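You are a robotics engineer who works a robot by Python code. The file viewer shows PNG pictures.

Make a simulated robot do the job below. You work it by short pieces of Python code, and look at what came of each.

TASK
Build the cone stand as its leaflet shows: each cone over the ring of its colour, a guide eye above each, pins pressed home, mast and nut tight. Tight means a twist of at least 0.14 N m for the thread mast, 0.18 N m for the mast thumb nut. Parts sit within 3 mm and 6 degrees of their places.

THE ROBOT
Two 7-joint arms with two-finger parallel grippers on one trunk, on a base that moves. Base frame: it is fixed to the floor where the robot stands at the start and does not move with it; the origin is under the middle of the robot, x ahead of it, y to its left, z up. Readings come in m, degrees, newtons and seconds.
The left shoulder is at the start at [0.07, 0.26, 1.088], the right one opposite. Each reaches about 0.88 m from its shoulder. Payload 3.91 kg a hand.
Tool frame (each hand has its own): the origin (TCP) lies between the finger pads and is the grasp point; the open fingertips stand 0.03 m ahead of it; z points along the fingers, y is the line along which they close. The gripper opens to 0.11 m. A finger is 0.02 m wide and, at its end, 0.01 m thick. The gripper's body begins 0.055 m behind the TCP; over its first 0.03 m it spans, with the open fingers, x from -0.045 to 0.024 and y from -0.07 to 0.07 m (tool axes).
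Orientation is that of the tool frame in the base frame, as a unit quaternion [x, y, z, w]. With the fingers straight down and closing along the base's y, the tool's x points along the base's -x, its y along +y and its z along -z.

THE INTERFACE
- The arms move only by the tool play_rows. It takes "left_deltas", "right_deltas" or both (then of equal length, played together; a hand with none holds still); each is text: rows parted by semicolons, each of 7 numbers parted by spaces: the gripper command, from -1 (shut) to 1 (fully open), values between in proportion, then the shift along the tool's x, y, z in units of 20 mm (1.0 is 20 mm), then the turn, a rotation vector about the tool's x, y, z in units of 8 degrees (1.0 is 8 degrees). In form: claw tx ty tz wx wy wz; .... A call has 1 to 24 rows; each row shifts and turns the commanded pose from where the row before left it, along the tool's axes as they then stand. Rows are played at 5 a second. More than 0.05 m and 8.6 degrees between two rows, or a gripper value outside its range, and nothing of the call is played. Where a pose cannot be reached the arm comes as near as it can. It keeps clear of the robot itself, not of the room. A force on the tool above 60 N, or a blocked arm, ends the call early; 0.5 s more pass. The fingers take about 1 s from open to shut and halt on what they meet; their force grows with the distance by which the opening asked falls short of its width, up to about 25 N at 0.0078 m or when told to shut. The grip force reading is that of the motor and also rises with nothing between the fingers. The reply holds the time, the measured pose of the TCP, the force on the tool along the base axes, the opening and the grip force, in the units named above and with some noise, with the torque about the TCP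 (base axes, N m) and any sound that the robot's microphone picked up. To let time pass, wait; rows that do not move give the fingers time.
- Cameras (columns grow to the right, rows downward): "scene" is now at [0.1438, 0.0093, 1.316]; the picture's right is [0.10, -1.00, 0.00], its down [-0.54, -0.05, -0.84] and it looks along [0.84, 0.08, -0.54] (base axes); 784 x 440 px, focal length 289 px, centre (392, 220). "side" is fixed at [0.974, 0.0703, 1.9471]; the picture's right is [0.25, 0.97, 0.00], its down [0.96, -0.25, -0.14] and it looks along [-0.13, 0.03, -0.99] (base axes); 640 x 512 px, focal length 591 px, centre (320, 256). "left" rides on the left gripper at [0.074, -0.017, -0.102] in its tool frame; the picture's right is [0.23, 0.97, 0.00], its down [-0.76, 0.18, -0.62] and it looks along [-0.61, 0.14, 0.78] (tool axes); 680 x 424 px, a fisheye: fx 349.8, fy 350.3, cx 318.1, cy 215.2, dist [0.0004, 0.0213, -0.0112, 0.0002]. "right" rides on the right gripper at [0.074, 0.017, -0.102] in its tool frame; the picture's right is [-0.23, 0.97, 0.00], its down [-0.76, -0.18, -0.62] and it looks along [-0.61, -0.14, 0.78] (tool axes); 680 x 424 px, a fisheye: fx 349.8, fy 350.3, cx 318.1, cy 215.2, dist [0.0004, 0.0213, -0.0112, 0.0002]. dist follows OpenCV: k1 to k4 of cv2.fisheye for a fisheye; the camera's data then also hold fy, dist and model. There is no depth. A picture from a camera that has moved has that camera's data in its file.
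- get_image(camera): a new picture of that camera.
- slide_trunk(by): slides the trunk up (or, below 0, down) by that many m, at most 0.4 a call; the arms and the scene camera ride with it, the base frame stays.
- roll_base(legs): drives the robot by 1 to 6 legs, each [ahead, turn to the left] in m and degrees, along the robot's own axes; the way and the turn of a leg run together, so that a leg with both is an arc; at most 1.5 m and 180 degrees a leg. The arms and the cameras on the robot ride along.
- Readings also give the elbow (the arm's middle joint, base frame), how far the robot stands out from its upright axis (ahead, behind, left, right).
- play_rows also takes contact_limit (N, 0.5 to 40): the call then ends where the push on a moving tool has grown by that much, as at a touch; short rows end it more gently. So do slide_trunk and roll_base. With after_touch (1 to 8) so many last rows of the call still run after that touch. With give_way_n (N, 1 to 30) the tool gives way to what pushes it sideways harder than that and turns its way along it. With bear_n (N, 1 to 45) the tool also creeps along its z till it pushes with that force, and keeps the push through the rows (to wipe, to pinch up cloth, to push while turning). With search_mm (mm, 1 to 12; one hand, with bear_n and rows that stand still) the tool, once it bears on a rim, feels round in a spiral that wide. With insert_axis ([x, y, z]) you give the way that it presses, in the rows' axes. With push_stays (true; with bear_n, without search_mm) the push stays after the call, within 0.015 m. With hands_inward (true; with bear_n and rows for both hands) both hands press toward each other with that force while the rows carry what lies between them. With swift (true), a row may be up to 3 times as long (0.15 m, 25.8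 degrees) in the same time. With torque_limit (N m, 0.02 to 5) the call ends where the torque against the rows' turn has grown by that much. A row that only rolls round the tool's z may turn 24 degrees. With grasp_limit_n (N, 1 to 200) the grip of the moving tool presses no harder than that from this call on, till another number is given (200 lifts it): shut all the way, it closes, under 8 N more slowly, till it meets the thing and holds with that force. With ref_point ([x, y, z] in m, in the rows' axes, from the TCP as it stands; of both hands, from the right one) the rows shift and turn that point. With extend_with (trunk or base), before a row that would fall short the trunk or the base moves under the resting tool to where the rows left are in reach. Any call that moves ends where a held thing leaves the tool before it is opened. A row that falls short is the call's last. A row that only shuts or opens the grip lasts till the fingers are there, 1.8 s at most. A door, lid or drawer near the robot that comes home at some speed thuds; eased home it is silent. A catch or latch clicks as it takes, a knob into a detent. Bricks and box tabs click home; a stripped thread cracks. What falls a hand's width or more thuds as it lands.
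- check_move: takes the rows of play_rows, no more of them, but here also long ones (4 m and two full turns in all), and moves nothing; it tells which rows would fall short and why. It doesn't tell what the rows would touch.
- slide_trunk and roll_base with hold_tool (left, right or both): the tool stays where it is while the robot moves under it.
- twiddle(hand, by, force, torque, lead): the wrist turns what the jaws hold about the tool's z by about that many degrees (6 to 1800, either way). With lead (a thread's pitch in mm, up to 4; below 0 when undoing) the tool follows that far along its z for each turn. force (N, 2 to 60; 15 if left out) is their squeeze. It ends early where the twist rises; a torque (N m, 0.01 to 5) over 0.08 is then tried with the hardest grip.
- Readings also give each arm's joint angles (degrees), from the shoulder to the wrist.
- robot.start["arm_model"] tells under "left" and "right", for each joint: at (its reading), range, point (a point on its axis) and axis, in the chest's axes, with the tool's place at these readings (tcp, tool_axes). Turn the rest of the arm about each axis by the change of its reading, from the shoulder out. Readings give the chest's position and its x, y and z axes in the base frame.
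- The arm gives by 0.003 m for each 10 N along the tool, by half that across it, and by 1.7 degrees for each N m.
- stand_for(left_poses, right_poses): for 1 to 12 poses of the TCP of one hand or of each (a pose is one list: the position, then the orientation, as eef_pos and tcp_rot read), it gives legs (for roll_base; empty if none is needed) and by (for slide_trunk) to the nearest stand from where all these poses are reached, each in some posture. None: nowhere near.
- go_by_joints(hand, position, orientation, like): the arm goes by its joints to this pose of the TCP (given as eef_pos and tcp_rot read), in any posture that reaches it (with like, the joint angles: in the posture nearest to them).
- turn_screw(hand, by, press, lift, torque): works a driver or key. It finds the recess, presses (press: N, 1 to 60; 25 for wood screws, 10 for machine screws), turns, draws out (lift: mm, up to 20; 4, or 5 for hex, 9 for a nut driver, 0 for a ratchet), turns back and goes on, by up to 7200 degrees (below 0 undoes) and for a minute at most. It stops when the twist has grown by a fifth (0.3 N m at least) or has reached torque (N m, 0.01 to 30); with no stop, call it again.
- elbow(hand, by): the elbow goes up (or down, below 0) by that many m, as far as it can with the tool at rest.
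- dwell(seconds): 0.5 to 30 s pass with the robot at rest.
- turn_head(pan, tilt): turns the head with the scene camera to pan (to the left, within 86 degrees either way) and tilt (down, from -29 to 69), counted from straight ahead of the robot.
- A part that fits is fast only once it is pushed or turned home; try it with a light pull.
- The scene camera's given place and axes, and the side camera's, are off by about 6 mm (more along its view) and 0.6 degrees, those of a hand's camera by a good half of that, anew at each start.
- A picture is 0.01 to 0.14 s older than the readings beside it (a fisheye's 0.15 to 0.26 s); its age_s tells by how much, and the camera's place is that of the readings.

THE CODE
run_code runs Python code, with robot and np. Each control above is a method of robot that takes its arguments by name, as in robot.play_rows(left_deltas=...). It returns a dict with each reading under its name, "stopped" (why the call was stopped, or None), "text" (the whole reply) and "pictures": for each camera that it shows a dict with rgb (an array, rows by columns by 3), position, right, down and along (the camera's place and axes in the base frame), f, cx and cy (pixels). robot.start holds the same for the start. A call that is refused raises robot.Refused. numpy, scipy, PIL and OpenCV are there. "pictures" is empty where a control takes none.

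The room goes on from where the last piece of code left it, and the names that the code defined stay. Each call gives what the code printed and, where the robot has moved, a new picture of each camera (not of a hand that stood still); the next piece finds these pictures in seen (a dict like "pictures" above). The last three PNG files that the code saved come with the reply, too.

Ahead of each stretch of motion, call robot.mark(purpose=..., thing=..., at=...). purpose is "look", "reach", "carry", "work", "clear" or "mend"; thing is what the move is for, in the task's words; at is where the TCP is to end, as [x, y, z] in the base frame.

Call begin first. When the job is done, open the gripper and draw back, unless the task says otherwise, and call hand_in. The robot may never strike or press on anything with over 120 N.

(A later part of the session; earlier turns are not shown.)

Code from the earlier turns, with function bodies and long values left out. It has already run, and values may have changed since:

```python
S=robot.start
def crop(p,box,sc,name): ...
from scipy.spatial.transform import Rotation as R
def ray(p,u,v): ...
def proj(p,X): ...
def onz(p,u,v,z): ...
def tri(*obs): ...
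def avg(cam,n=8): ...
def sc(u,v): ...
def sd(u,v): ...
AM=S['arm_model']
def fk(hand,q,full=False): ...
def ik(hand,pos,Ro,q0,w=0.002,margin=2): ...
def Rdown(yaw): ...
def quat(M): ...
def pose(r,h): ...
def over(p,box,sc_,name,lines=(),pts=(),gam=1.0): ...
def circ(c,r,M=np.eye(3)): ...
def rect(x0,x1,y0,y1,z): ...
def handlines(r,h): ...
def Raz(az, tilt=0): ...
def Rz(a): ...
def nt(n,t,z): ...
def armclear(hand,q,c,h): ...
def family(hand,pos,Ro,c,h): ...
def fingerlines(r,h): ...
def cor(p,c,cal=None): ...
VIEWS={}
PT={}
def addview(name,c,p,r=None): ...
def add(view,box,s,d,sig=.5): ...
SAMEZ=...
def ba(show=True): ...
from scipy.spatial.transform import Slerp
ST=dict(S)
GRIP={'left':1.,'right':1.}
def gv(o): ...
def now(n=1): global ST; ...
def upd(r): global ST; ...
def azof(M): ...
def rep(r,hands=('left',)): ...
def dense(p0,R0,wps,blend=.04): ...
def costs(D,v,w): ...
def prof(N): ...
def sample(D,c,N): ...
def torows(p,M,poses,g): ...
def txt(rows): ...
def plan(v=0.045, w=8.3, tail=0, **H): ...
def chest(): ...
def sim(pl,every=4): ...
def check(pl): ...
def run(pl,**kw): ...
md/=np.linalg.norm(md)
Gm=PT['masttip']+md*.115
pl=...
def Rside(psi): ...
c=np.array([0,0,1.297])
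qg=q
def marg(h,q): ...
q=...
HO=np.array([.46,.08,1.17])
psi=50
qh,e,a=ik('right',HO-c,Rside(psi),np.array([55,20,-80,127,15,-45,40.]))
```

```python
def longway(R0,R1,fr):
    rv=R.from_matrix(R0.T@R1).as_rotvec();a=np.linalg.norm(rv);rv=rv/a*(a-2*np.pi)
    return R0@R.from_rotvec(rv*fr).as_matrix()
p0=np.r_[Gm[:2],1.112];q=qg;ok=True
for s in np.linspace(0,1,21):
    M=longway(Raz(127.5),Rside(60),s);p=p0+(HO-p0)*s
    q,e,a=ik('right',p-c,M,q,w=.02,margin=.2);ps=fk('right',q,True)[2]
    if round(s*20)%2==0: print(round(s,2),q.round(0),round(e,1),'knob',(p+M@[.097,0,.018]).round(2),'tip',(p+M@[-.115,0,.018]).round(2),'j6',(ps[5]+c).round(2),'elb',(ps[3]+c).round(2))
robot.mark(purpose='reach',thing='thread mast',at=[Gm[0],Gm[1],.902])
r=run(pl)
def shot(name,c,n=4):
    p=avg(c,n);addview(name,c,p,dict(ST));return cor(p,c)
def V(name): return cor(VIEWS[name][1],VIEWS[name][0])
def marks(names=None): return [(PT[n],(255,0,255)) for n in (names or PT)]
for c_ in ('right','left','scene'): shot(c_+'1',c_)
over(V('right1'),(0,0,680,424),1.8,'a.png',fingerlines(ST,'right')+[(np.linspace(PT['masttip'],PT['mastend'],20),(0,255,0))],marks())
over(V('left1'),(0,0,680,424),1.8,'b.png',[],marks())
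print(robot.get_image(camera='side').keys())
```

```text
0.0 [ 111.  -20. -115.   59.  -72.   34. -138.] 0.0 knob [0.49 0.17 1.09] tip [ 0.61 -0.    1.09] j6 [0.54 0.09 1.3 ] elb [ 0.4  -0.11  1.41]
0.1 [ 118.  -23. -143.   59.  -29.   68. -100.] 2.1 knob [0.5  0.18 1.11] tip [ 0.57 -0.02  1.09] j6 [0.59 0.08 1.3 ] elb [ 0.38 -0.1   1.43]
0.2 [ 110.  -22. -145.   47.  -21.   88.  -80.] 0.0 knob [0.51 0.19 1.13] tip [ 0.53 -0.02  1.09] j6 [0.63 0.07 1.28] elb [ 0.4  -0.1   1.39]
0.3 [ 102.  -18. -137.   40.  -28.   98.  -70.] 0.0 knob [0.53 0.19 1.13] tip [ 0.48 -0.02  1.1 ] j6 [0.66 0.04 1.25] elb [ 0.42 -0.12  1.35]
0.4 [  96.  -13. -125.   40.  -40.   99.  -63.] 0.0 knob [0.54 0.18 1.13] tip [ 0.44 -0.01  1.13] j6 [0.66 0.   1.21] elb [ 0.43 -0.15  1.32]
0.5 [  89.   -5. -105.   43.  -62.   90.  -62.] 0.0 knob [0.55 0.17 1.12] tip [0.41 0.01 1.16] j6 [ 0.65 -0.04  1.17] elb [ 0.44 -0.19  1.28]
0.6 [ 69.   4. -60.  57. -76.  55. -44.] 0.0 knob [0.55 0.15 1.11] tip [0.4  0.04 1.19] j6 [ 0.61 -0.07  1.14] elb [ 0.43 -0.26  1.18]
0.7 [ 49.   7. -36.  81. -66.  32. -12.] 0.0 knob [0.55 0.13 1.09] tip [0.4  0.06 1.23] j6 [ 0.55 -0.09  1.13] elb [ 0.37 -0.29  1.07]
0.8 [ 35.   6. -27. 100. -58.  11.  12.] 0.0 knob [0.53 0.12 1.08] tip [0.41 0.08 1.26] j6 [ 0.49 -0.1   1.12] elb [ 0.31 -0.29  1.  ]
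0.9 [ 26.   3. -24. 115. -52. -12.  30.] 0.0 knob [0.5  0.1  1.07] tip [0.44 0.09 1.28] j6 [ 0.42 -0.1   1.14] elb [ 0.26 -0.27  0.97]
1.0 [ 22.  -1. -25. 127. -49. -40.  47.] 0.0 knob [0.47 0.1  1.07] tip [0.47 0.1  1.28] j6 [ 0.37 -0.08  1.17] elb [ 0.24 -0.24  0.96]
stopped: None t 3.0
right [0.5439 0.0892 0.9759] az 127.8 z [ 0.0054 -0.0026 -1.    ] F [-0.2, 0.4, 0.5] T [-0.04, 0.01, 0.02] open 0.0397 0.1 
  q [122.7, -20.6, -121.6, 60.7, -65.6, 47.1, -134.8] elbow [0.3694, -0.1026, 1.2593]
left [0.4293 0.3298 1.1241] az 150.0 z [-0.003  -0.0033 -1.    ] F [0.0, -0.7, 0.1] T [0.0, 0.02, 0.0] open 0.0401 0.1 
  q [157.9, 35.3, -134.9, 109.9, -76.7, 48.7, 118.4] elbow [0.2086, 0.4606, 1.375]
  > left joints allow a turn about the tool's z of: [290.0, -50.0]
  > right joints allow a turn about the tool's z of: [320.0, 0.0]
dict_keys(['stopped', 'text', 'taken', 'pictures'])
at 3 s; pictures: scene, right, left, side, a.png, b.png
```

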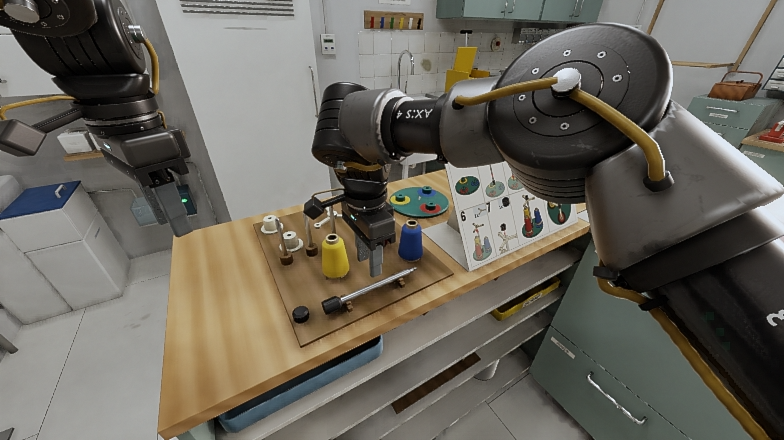

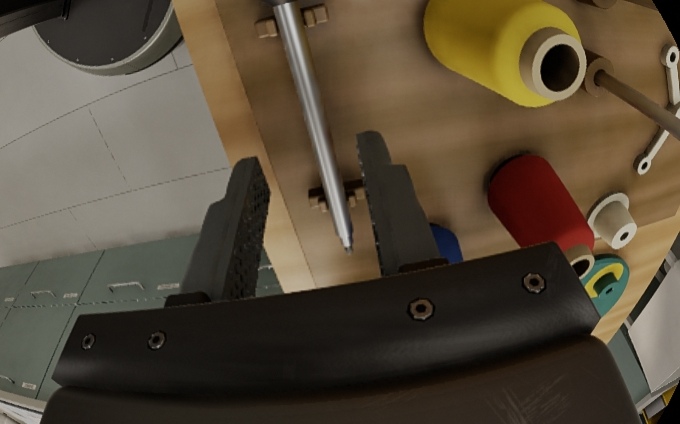

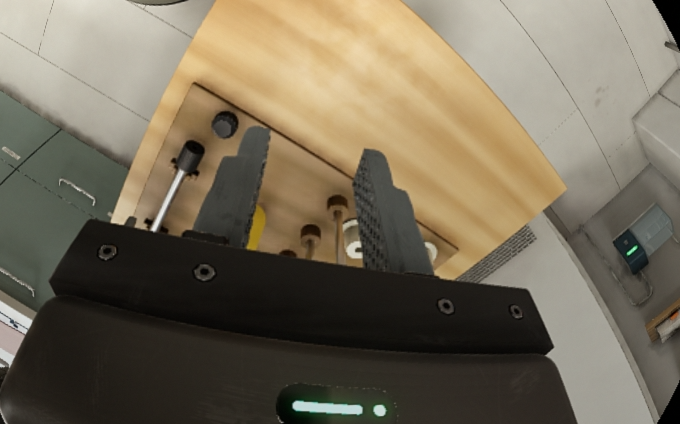

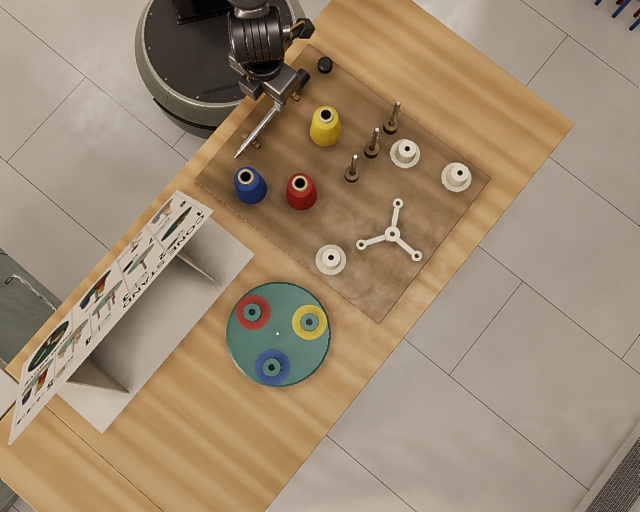

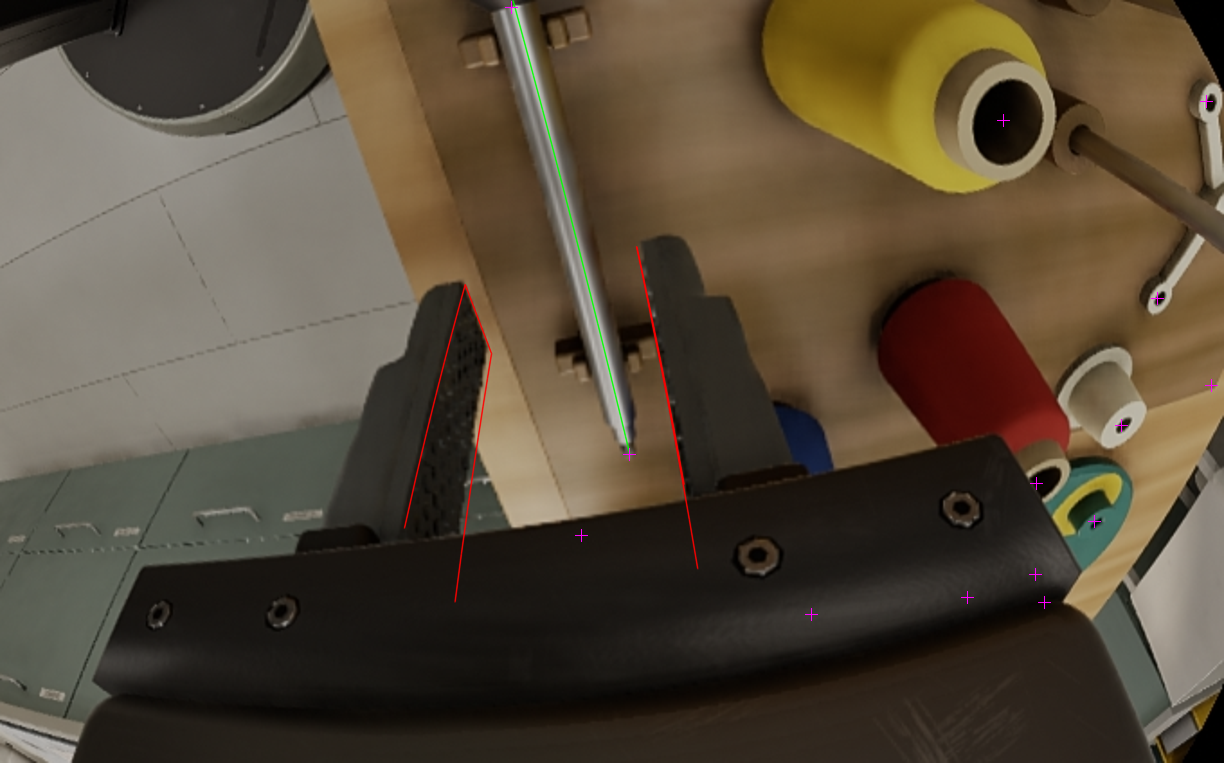

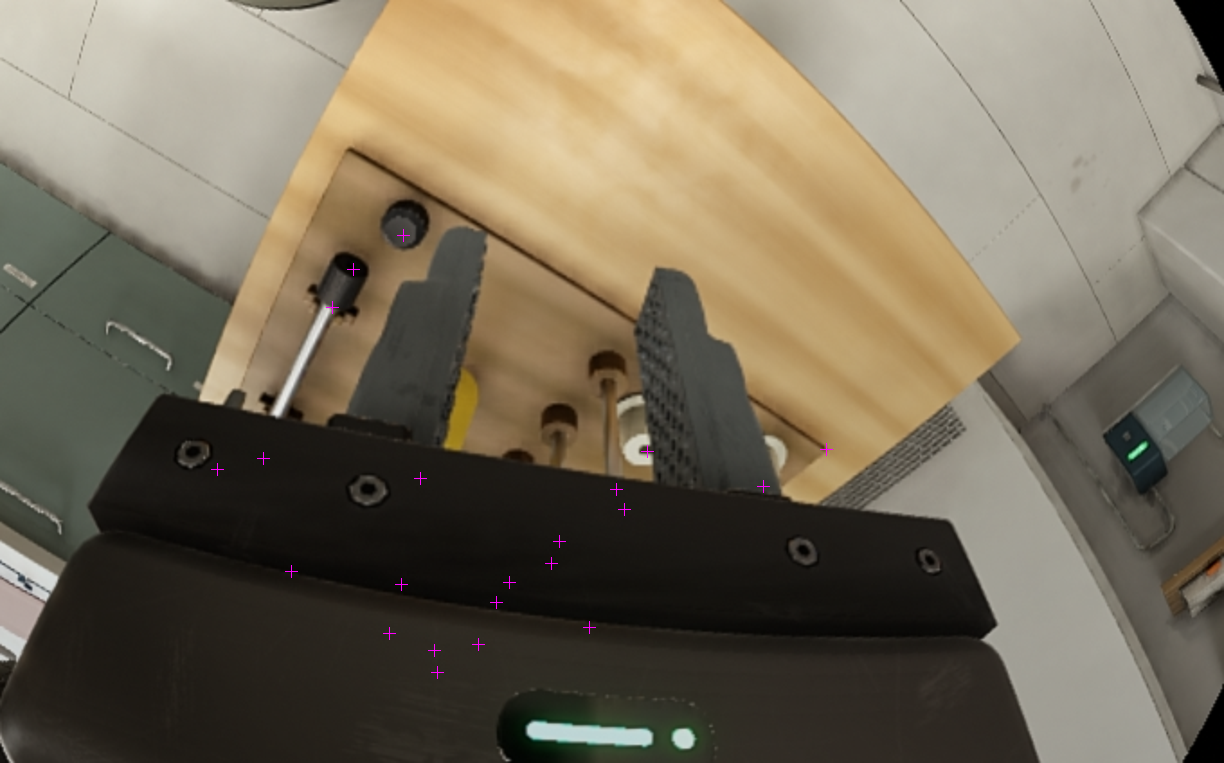

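```python
add('right1',(0,0),1.8,dict(yel=(1007,121),eye1=(1210,102),eye2=(1159,298),h3=(1124,425),bY=(1097,521),masttip=(630,455)),.7)
add('left1',(0,0),1.8,dict(nut=(402,235),h2=(645,451),tc1=(827,448),tc4=(348,151)),.7)
add('scene0',(240,170),5,dict(tc4=(305,883)));add('right0',(480,60),4,dict(tc4=(514,68)),.7);SAMEZ[4].append('tc4')
_=ba(['masttip','mastend','tc4','stud'])
over(V('scene1'),(0,0,220,250),4,'a.png',handlines(ST,'left')+[(pose(ST,'left')[0]+np.array([[x,-.017,z] for x,z in [(.06,-.09),(.11,-.09),(.11,-.135),(.06,-.135),(.06,-.09)]])@pose(ST,'left')[1].T,(255,255,255))],[(V('left1')['position'],(255,255,255))],.6)
md=(PT['mastend']-PT['masttip']);md[2]=0;md/=np.linalg.norm(md);azm=np.degrees(np.arctan2(md[1],md[0]))
Gm=PT['masttip']+md*.115+[0,0,.018];print(Gm,azm)
pl=plan(v=.02,right=dict(wps=[(Gm,Raz(azm))]))
r=run(pl)
if not r['stopped'] and np.linalg.norm(pose(ST,'right')[0]-Gm)<.004:
    r=robot.play_rows(right_deltas='-1 0 0 0 0 0 0; -1 0 0 0 0 0 0');GRIP['right']=-1;rep(r,('right',))
PG=pose(ST,'right')
```

```text
{'scene': array([-0.05,  1.86, -3.61, -0.16,  0.24, -0.56]), 'side': array([ 2.31, -0.03,  0.26, -0.01, -0.07, -0.09]), 'left': array([ 1.18,  1.63, -1.97, -0.04, -0.13,  0.16]), 'right': array([ 2.43, -2.74,  5.86, -0.24,  0.2 ,  0.49])} [-0.8333 -0.0457]
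big [('side0', 'mastj', array([-1.5,  1.1])), ('right0', 'fing', array([-0.5, -1.9])), ('right0', 'fing', array([1. , 1.7]))]
mastend [0.4861 0.1675 0.8849] [1.1 1.1 1.2]
masttip [ 0.615  -0.0004  0.8849] [0.7 0.8 1.2]
stud [ 0.9492 -0.0004  0.8838] [1.7 1.2 2.3]
tc4 [0.4196 0.1899 0.8621] [0.7 0.8 1.2]
[0.5449 0.0908 0.9029] 127.52326610716632
stopped: None t 4.9
right [0.5449 0.0927 0.9041] az 127.3 z [-0.0045 -0.     -1.    ] F [0.0, 0.0, 0.9] T [-0.02, 0.0, -0.01] open 0.0397 0.2 
  q [114.0, -20.6, -121.0, 61.3, -64.6, 38.5, -132.9] elbow [0.3926, -0.1022, 1.2119]
  > right joints allow a turn about the tool's z of: [310.0, -40.0]
stopped: None t 5.8
right [0.5446 0.0925 0.9039] az 127.3 z [-0.0054 -0.0018 -1.    ] F [-2.5, -1.8, -0.1] T [-0.07, 0.04, -0.01] open 0.0121 25.3 
  q [114.0, -20.6, -121.1, 61.3, -64.6, 38.6, -133.0] elbow [0.3909, -0.1027, 1.214]
  > left_mean force: [-0.05, 0.01, 0.14]
  > right_mean force: [-0.92, -1.17, 0.19]
  > right joints allow a turn about the tool's z of: [310.0, -40.0]
at 6 s; pictures: scene, right, side, a.png
```

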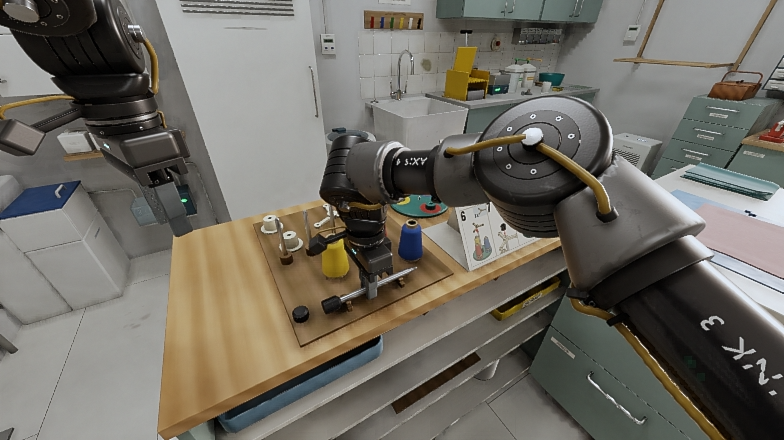

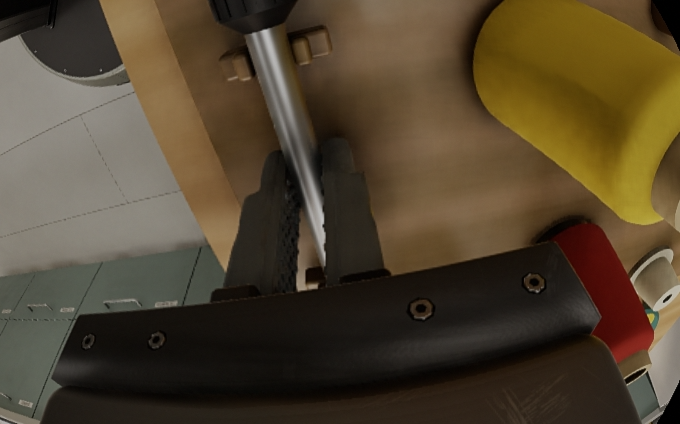

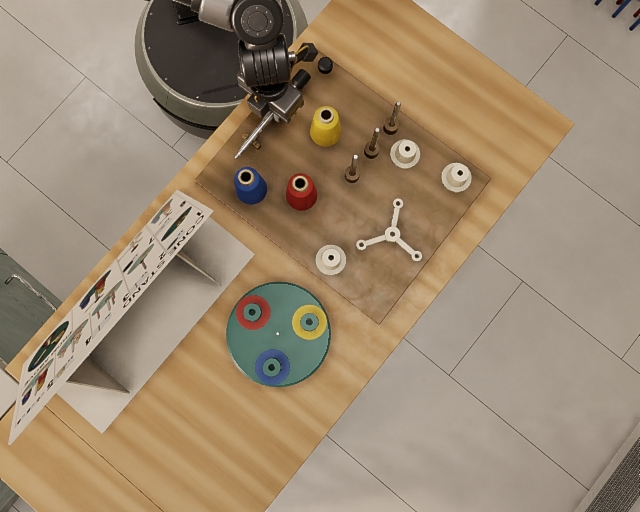

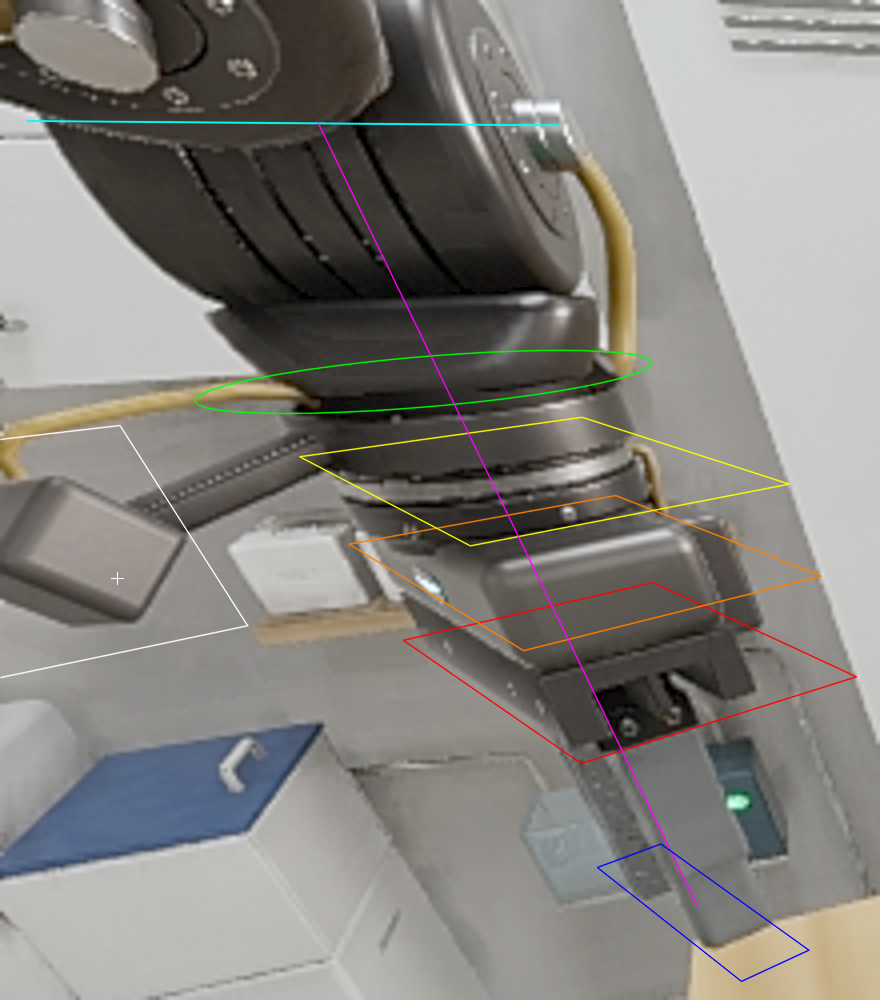

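```python
shot('right2','right')
robot.mark(purpose='carry',thing='thread mast',at=[.45,.06,1.17])
r=robot.slide_trunk(by=.21);rep(r,('left','right'));print(ST['chest position'])
shot('right3','right')
HO=np.array([.45,.06,1.17]);p0,R0=pose(ST,'right')
N=20;s=np.cumsum(prof(N));s/=s[-1]
def ss(x): x=np.clip(x,0,1);return x*x*(3-2*x)
poses=[(p0+(HO-p0)*np.array([1-(1-min(1,x/.6))**2]*2+[ss(x)]),longway(R0,Rside(60),x)) for x in s]
pl={'right':dict(poses=poses,rows=torows(p0,R0,poses,[-1]*N))}
sim(pl,2);check(pl)
```

```text
stopped: None t 9.0
left [0.4295 0.3315 1.3336] az 150.0 z [-0.0035 -0.0053 -1.    ] F [-0.4, -0.3, 0.2] T [-0.02, 0.01, 0.0] open 0.0401 0.1 
  q [158.4, 35.0, -135.9, 109.9, -75.8, 49.0, 118.4] elbow [0.2112, 0.4593, 1.5896]
right [0.5453 0.0951 1.111 ] az 127.3 z [-0.0054 -0.0018 -1.    ] F [0.2, 0.2, -1.1] T [-0.05, -0.01, -0.02] open 0.0121 25.1 
  q [113.8, -20.7, -121.0, 61.1, -64.7, 38.3, -133.1] elbow [0.3893, -0.1003, 1.4209]
[0.0001, 0.0011, 1.2973]
right 20 rows
  0 [0.54  0.093 1.111] [ 113.  -21. -122.   59.  -66.   42. -133.] 0.0 0.0
  2 [0.512 0.083 1.113] [ 112.  -23. -129.   53.  -66.   64. -124.] 0.0 0.0
  4 [0.486 0.073 1.119] [ 108.  -21. -133.   48.  -68.   84. -115.] 0.0 0.0
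  6 [0.468 0.066 1.127] [ 102.  -16. -127.   48.  -75.   92. -105.] 0.0 0.0
  8 [0.456 0.062 1.137] [ 88.  -1. -93.  54. -84.  74. -82.] 0.0 0.0
  10 [0.45  0.06  1.147] [ 65.   9. -55.  73. -78.  50. -42.] 0.0 0.0
  12 [0.45  0.06  1.156] [ 46.  11. -35.  91. -67.  32. -10.] 0.0 0.0
  14 [0.45  0.06  1.164] [ 32.   9. -25. 108. -57.  11.  15.] 0.0 0.0
  16 [0.45  0.06  1.169] [ 24.   6. -23. 122. -52. -15.  35.] 0.0 0.0
  18 [0.45 0.06 1.17] [ 22.   3. -24. 130. -50. -36.  49.] 0.0 0.0
  19 [0.45 0.06 1.17] [ 22.   3. -25. 131. -50. -39.  51.] 0.0 0.0
every row is in reach
at 9 s; pictures: scene, right, left, side
```

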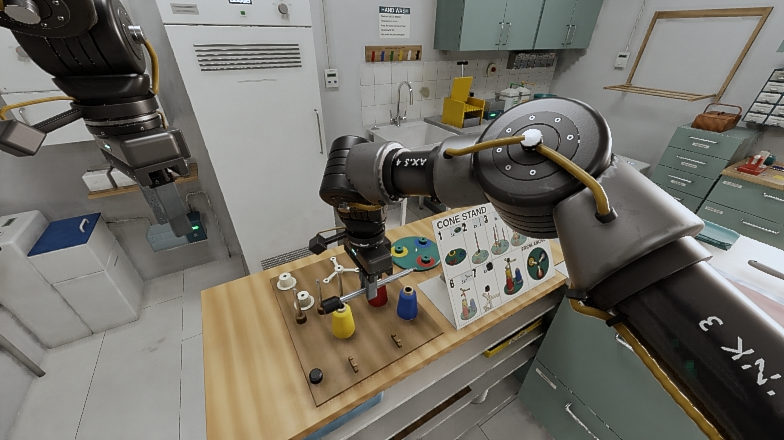

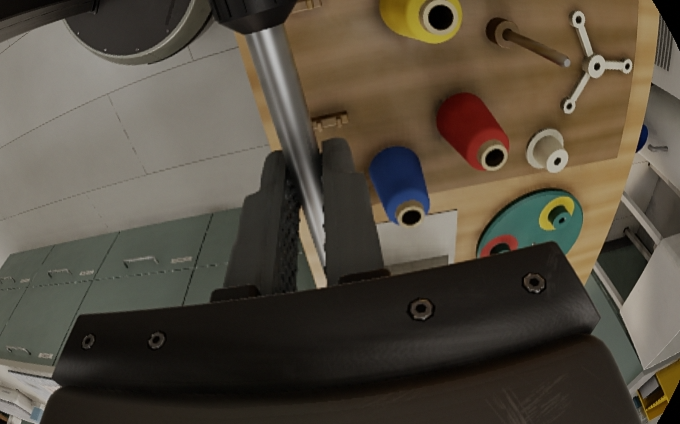

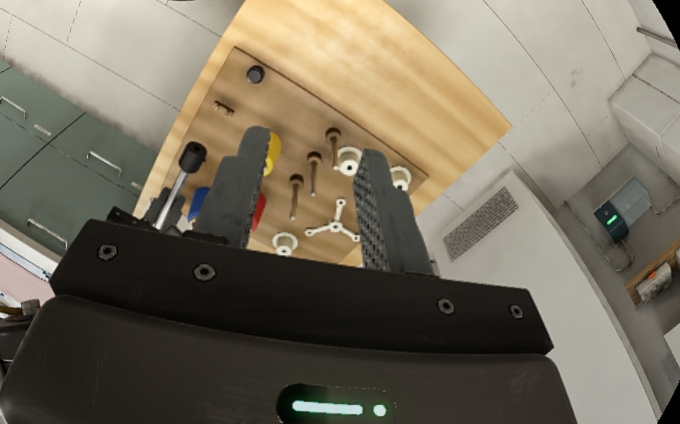

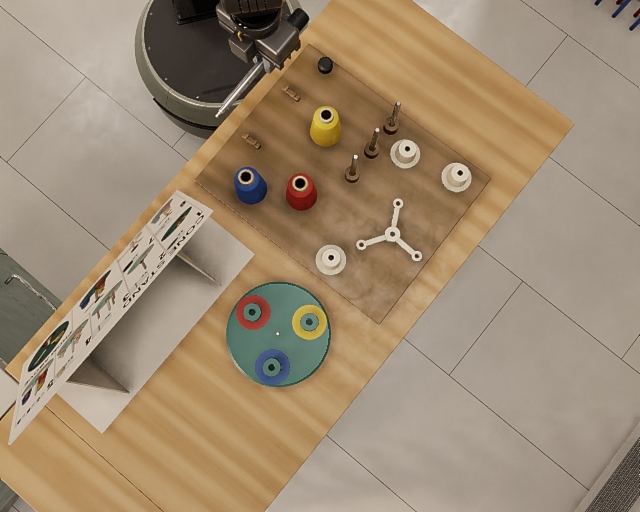

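```python
for c_ in ('left','scene'): shot(c_+'3',c_,6)
crop(VIEWS['scene3'][1],(425,185,570,335),7,'c.png')
N=32;s=np.cumsum(prof(N));s/=s[-1]
poses=[(p0+(HO-p0)*np.array([1-(1-min(1,x/.6))**2]*2+[ss(x)]),longway(R0,Rside(60),x)) for x in s]
tipR=PG[1].T@(PT['masttip']-PG[0]);endR=PG[1].T@(PT['mastend']-PG[0]);print(tipR,endR);tipR[1]=0;endR[1]=0
tipW=HO+Rside(60)@tipR
l0,L0=pose(ST,'left');l1=tipW+[0,0,.052]
lp=[(l0+(l1-l0)*ss((i-15)/16),L0 if i<20 else Raz(150)) for i in range(N)]
pl={'right':dict(poses=poses,rows=torows(p0,R0,poses,[-1]*N)),'left':dict(poses=lp,rows=torows(l0,L0,lp,[GRIP['left']]*N))}
print(max(np.linalg.norm(x[4:])*8 for x in pl['right']['rows']),l1)
r=run(pl)
for c_ in ('left','right','scene'): shot(c_+'4',c_)
p,M=pose(ST,'right');ml=[(np.linspace(p+M@tipR,p+M@endR,20),(0,255,0))]
over(V('left4'),(100,0,580,300),2.4,'a.png',ml+fingerlines(ST,'left'))
over(V('right4'),(100,0,580,300),2.4,'b.png',ml+fingerlines(ST,'left'),gam=.7)
```

```text
[-0.1165 -0.0001  0.0188] [ 0.095  -0.001   0.0192]
7.620853998218727 [0.4594 0.0763 1.3385]
stopped: None t 16.4
right [0.4481 0.0571 1.1721] az 131.2 z [0.5024 0.8646 0.0023] F [-0.3, 0.7, -0.9] T [-0.03, 0.01, 0.01] open 0.0121 24.7 
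  q [25.1, 8.1, -31.6, 131.2, -41.5, -38.8, 52.2] elbow [0.2542, -0.2962, 0.9626]
left [0.4592 0.0734 1.3367] az 150.0 z [ 0.0065  0.0086 -0.9999] F [-0.4, -0.4, 0.5] T [-0.01, -0.07, 0.02] open 0.0401 0.0 
  q [146.5, 6.6, -116.6, 95.8, -66.2, 53.5, 147.0] elbow [0.2891, 0.2755, 1.6046]
  > left joints allow a turn about the tool's z of: [340.0, -30.0]
  > right joints allow a turn about the tool's z of: [120.0, -220.0]
at 16 s; pictures: scene, right, left, side, c.png, a.png, b.png
```

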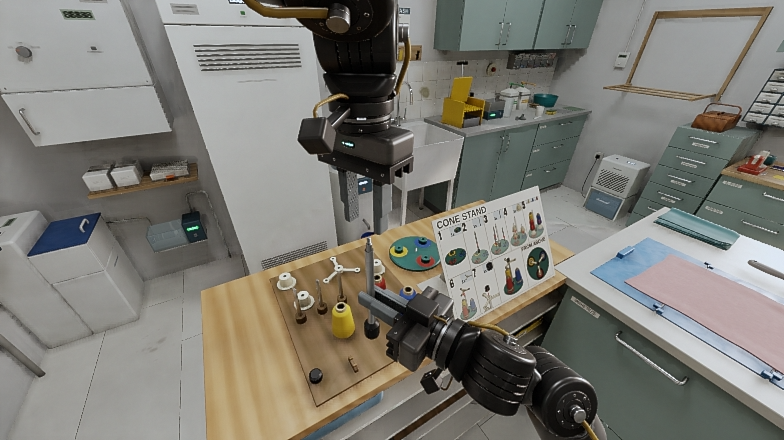

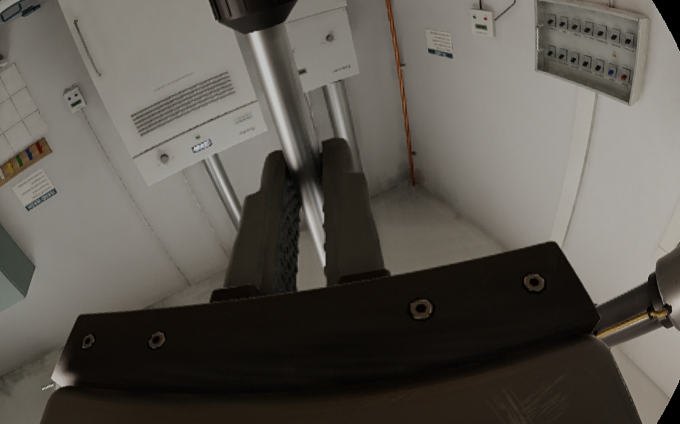

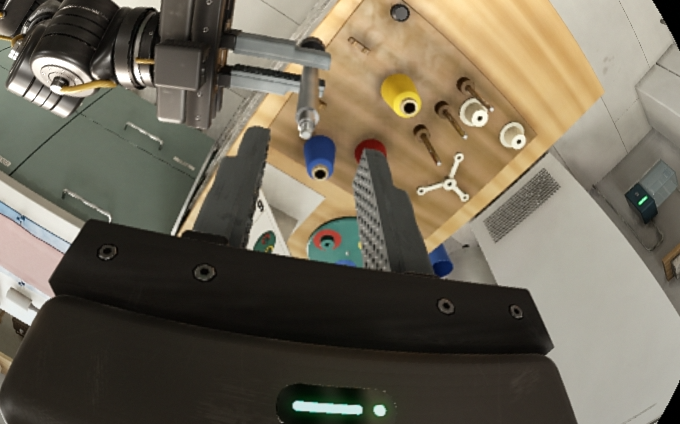

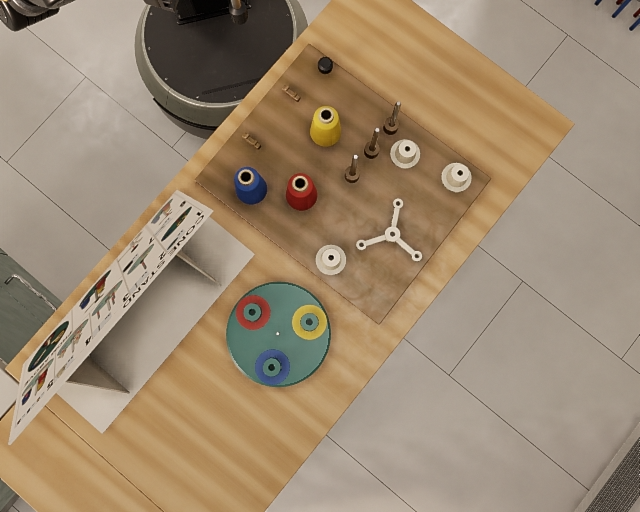

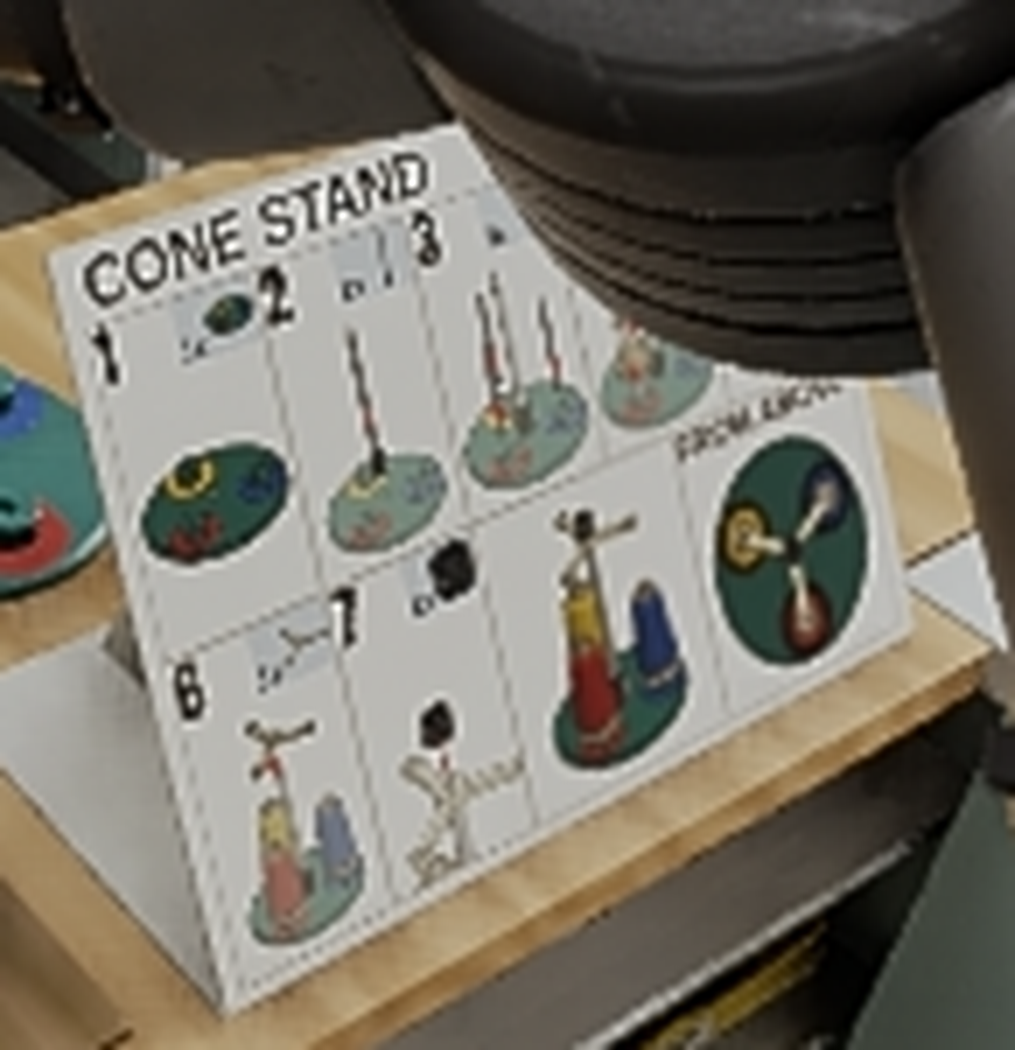

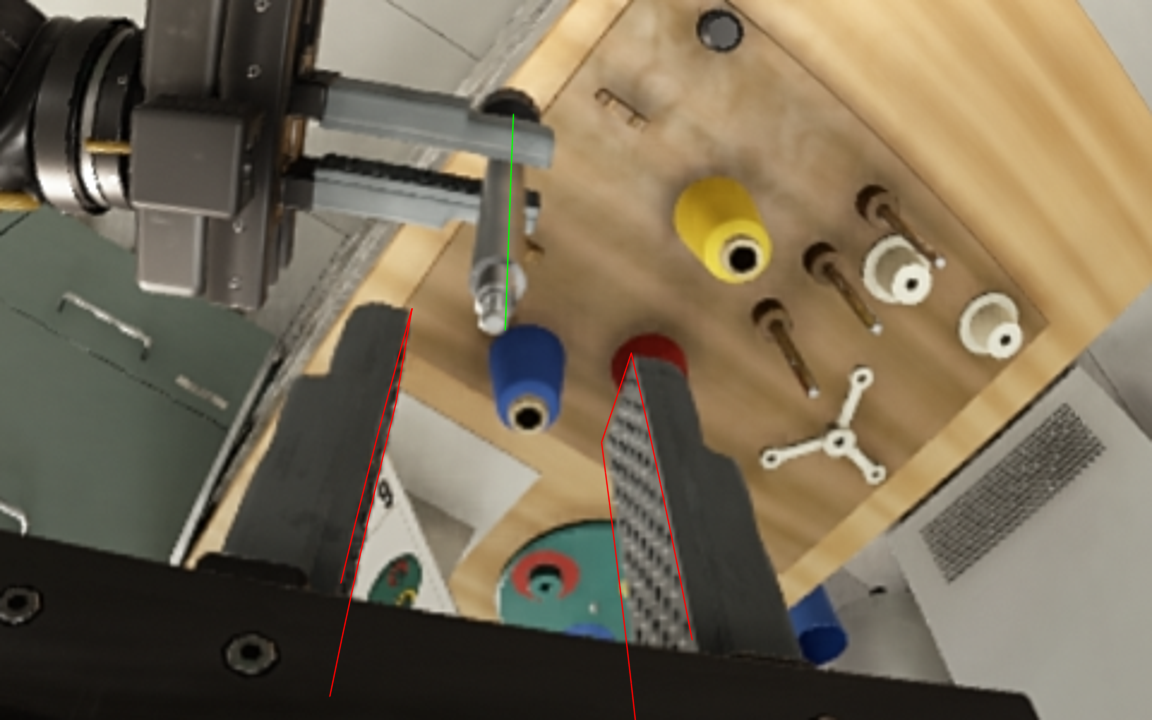

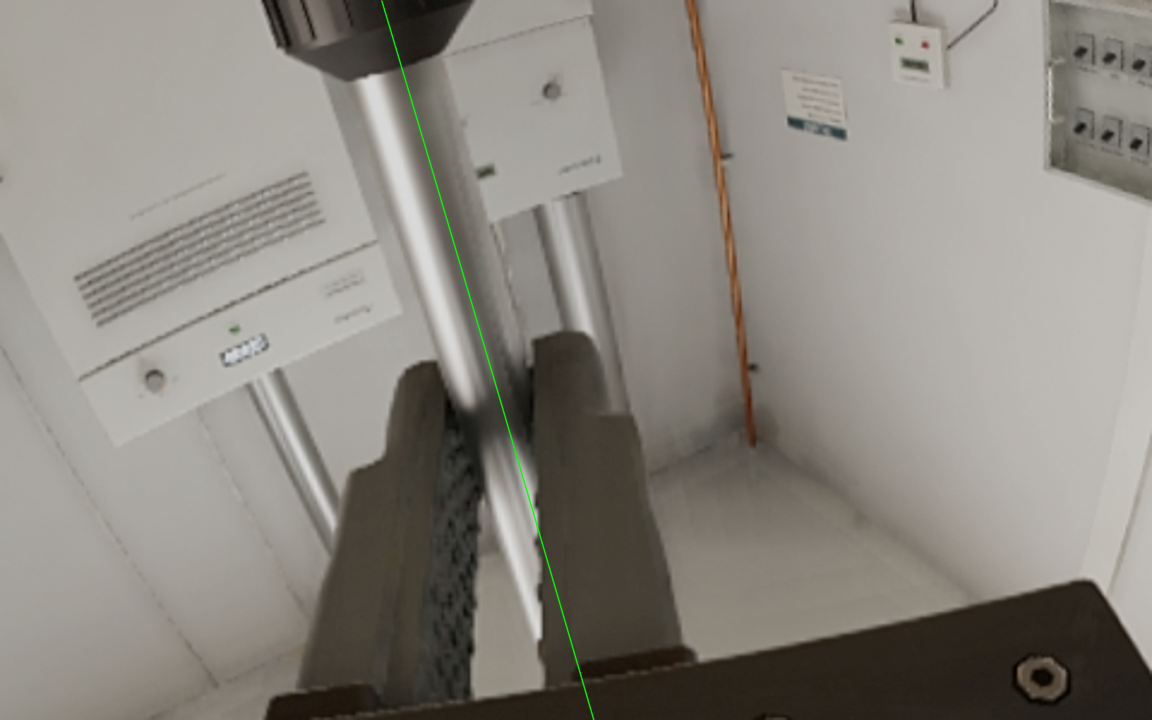

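```python
def compose(p,M,rows):
    for r_ in rows: p=p+M@(np.array(r_[1:4])*.02);M=M@R.from_rotvec(np.radians(np.array(r_[4:7])*8)).as_matrix()
    return p,M
CMD={'left':compose(np.array([.43,.33,1.335]),Raz(150),pl['left']['rows']),'right':pose(ST,'right')}
print(CMD['left'][0],CMD['left'][1][:,2])
def plan(v=.045,w=8.3,tail=0,**H):
    D={h:dense(*CMD[h],H[h]['wps']) for h in H};C={h:costs(D[h],v,w) for h in H};N=1
    while prof(N).sum()<max(c[-1] for c in C.values()): N+=1
    out={}
    for h in H:
        ps=sample(D[h],C[h],N);g=[H[h].get('g',GRIP[h]) if i>=H[h].get('gat',0)*N else GRIP[h] for i in range(N)]
        ps+=[ps[-1]]*tail;g+=[H[h].get('gend',g[-1])]*tail
        out[h]=dict(poses=ps,rows=torows(*CMD[h],ps,g))
    return out
def run(pl,**kw):
    n=len(next(iter(pl.values()))['rows']);k=int(np.ceil(n/24));cuts=np.linspace(0,n,k+1).round().astype(int)
    for a,b in zip(cuts[:-1],cuts[1:]):
        r=upd(robot.play_rows(**{h+'_deltas':txt(pl[h]['rows'][a:b]) for h in pl},**kw))
        for h in pl: GRIP[h]=float(pl[h]['rows'][b-1][0]);CMD[h]=compose(*CMD[h],pl[h]['rows'][a:b])
        if r.get('stopped'): break
    rep(r,tuple(pl))
    for h in pl:
        p,M=pose(ST,h);print('  meas-cmd mm',((p-CMD[h][0])*1000).round(1),'deg',np.degrees(R.from_matrix(M@CMD[h][1].T).as_rotvec()).round(2))
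        if r.get('stopped') or any(k in kw for k in ('bear_n','give_way_n')): CMD[h]=(p,M)
    return r
add('left4',(100,0),2.4,dict(nut=(719,32),yel=(742,259),blue=(527,417),h2=(912,284),h1=(1005,340),pin1=(940,263),pin2=(877,328),pin3=(813,392),eye1=(862,378),eye2=(770,458),eye3=(875,473),hub=(840,441),bR=(545,585),stud=(593,610)))
add('side0',(180,30),3.2,dict(eye3=(757,722),hub=(680,652)));SAMEZ[5].append('eye3')
_=ba(['stud','bR','hub','eye1'])
# camera mount in the tool frame
def mount(view,h='left'):
    q=V(view);p,M=pose(VIEWS[view][2],h);t=dict(q);t['position']=M.T@(q['position']-p)
    for k in ('right','down','along'): t[k]=M.T@q[k]
    return t
for v in ('left0','left1','left3','left4'): print(mount(v)['position'],mount(v)['along'])
p,M=pose(ST,'right');lp_,LM=pose(ST,'left');tp=LM.T@(p+M@tipR-lp_);ep=LM.T@(p+M@endR-lp_);print('pred',tp,ep)
t4=mount('left4');print(onz(t4,100+492/2.4,322/2.4,tp[2]))
print(LM.T@(tri((V('left4'),100+492/2.4,322/2.4),(V('scene4'),368.7,237.5))[0]-lp_))
over(V('scene4'),(320,150,430,345),5,'a.png',ml+fingerlines(ST,'left'))
over(V('left4'),(270,25,350,150),8,'b.png',ml+fingerlines(ST,'right'))
```

```text
[0.46   0.0748 1.3387] [ 0.0035  0.0053 -1.    ]
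{'scene': array([ 0.43,  1.03, -4.35, -0.24,  0.23, -0.49]), 'side': array([ 2.37,  0.83, -1.62, -0.01, -0.08, -0.03]), 'left': array([ 1.11,  1.44, -2.04, -0.1 , -0.1 ,  0.14]), 'right': array([ 2.5 , -2.71,  5.89, -0.23,  0.18,  0.5 ])} [-0.8374 -0.0345]
big [('side0', 'mastj', array([-1.5,  1.1])), ('right0', 'fing', array([-0.5, -1.9])), ('right0', 'fing', array([0.9, 1.6]))]
bR [ 0.9013 -0.0359  0.8845] [1.5 1.  1.4]
eye1 [0.7717 0.273  0.8721] [1.2 0.7 1.3]
hub [0.8257 0.247  0.8774] [1.4 1.  2.1]
stud [ 0.9498 -0.0014  0.8816] [1.6 1.1 2. ]
[ 0.0738 -0.0158 -0.1045] [-0.6082  0.1414  0.7811]
[ 0.0743 -0.0141 -0.1045] [-0.6095  0.1391  0.7805]
[ 0.0722 -0.0161 -0.1053] [-0.6096  0.1405  0.7801]
[ 0.0742 -0.0144 -0.105 ] [-0.6097  0.1375  0.7806]
pred [ 0.0007 -0.0016  0.048 ] [ 0.0024 -0.003   0.2596]
[ 0.0019 -0.0046  0.048 ]
[ 0.0017 -0.0047  0.048 ]
at 16 s; pictures: a.png, b.png
```

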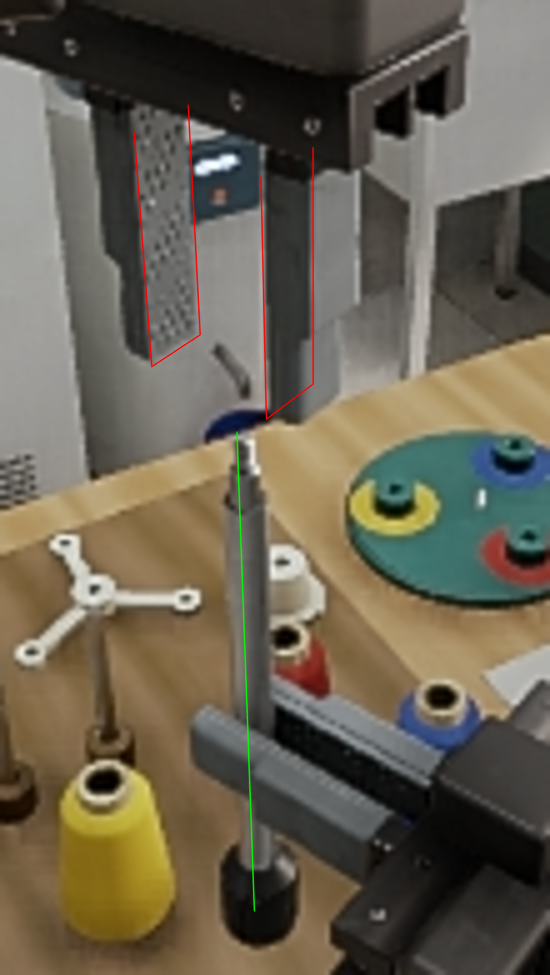

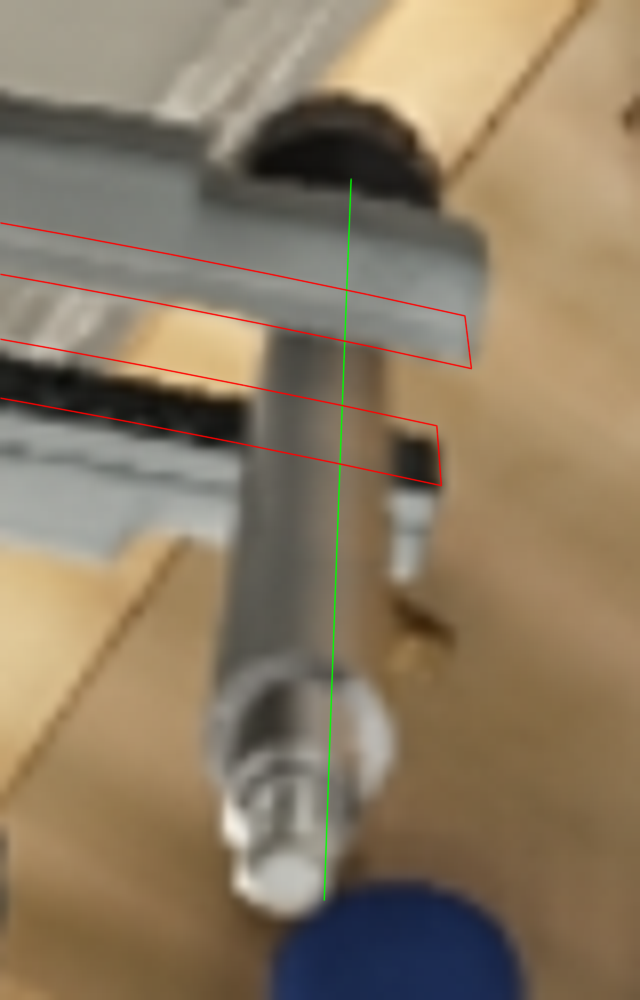

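```python
for i in range(4):
    p=robot.get_image(camera='left')['pictures']['left'];print(p['position'],p['along'],p['right'],p['age_s'])
print(VIEWS['left4'][1]['position'], r['pictures'].keys())
for k,p in r['pictures'].items(): print(k,p['position'],p['along'])
rr=robot.check_move(left_deltas='-0.27 0 0 1 0 0 0');print(rr.keys())
def rawmount(p,r,h='left'):
    tp,M=pose(r,h);return M.T@(p['position']-tp),M.T@p['along'],M.T@p['right']
for v in VIEWS:
    c_,p,r_=VIEWS[v]
    if c_ in('left','right'): print(v,*rawmount(p,r_,c_))
print(rawmount(S['pictures']['left'],S))
```

```text
[0.3869 0.0961 1.4389] [ 0.601  -0.1772 -0.7793] [0.2928 0.9561 0.0083] 0.244
[0.3869 0.0961 1.4389] [ 0.601  -0.1772 -0.7793] [0.2928 0.9561 0.0083] 0.244
[0.3869 0.0961 1.4389] [ 0.601  -0.1772 -0.7793] [0.2928 0.9561 0.0083] 0.244
[0.3869 0.0961 1.4389] [ 0.601  -0.1772 -0.7793] [0.2928 0.9561 0.0083] 0.244
[0.3869 0.0961 1.4389] dict_keys([])
dict_keys(['stopped', 'text', 'every row is in reach', 'pictures'])
left0 [ 0.0734 -0.0168 -0.102 ] [-0.6065  0.1428  0.7822] [0.2292 0.9733 0.    ]
right0 [ 0.0731  0.0167 -0.1013] [-0.6085 -0.141   0.7809] [-0.225   0.9744  0.0007]
right1 [ 0.0742  0.0173 -0.1013] [-0.6043 -0.1421  0.784 ] [-0.2281  0.9737  0.0008]
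left1 [ 0.0739 -0.0152 -0.102 ] [-0.6079  0.1405  0.7815] [ 0.2244  0.9745 -0.0006]
right2 [ 0.0742  0.0178 -0.0998] [-0.6082 -0.1421  0.7811] [-0.2268  0.974   0.0007]
right3 [ 0.0732  0.0166 -0.1014] [-0.6074 -0.1408  0.7818] [-0.2268  0.974  -0.0008]
left3 [ 0.0718 -0.0172 -0.1028] [-0.608   0.1419  0.7812] [ 0.2252  0.9742 -0.0018]
left4 [ 0.0738 -0.0154 -0.1025] [-0.608   0.1389  0.7816] [0.2248 0.9744 0.0018]
right4 [ 0.0757  0.0162 -0.1015] [-0.6068 -0.1401  0.7824] [-0.2262  0.974  -0.001 ]
(array([ 0.0734, -0.0168, -0.102 ]), array([-0.6065,  0.1428,  0.7822]), array([0.2292, 0.9733, 0.    ]))
at 16 s; pictures: scene, side
```

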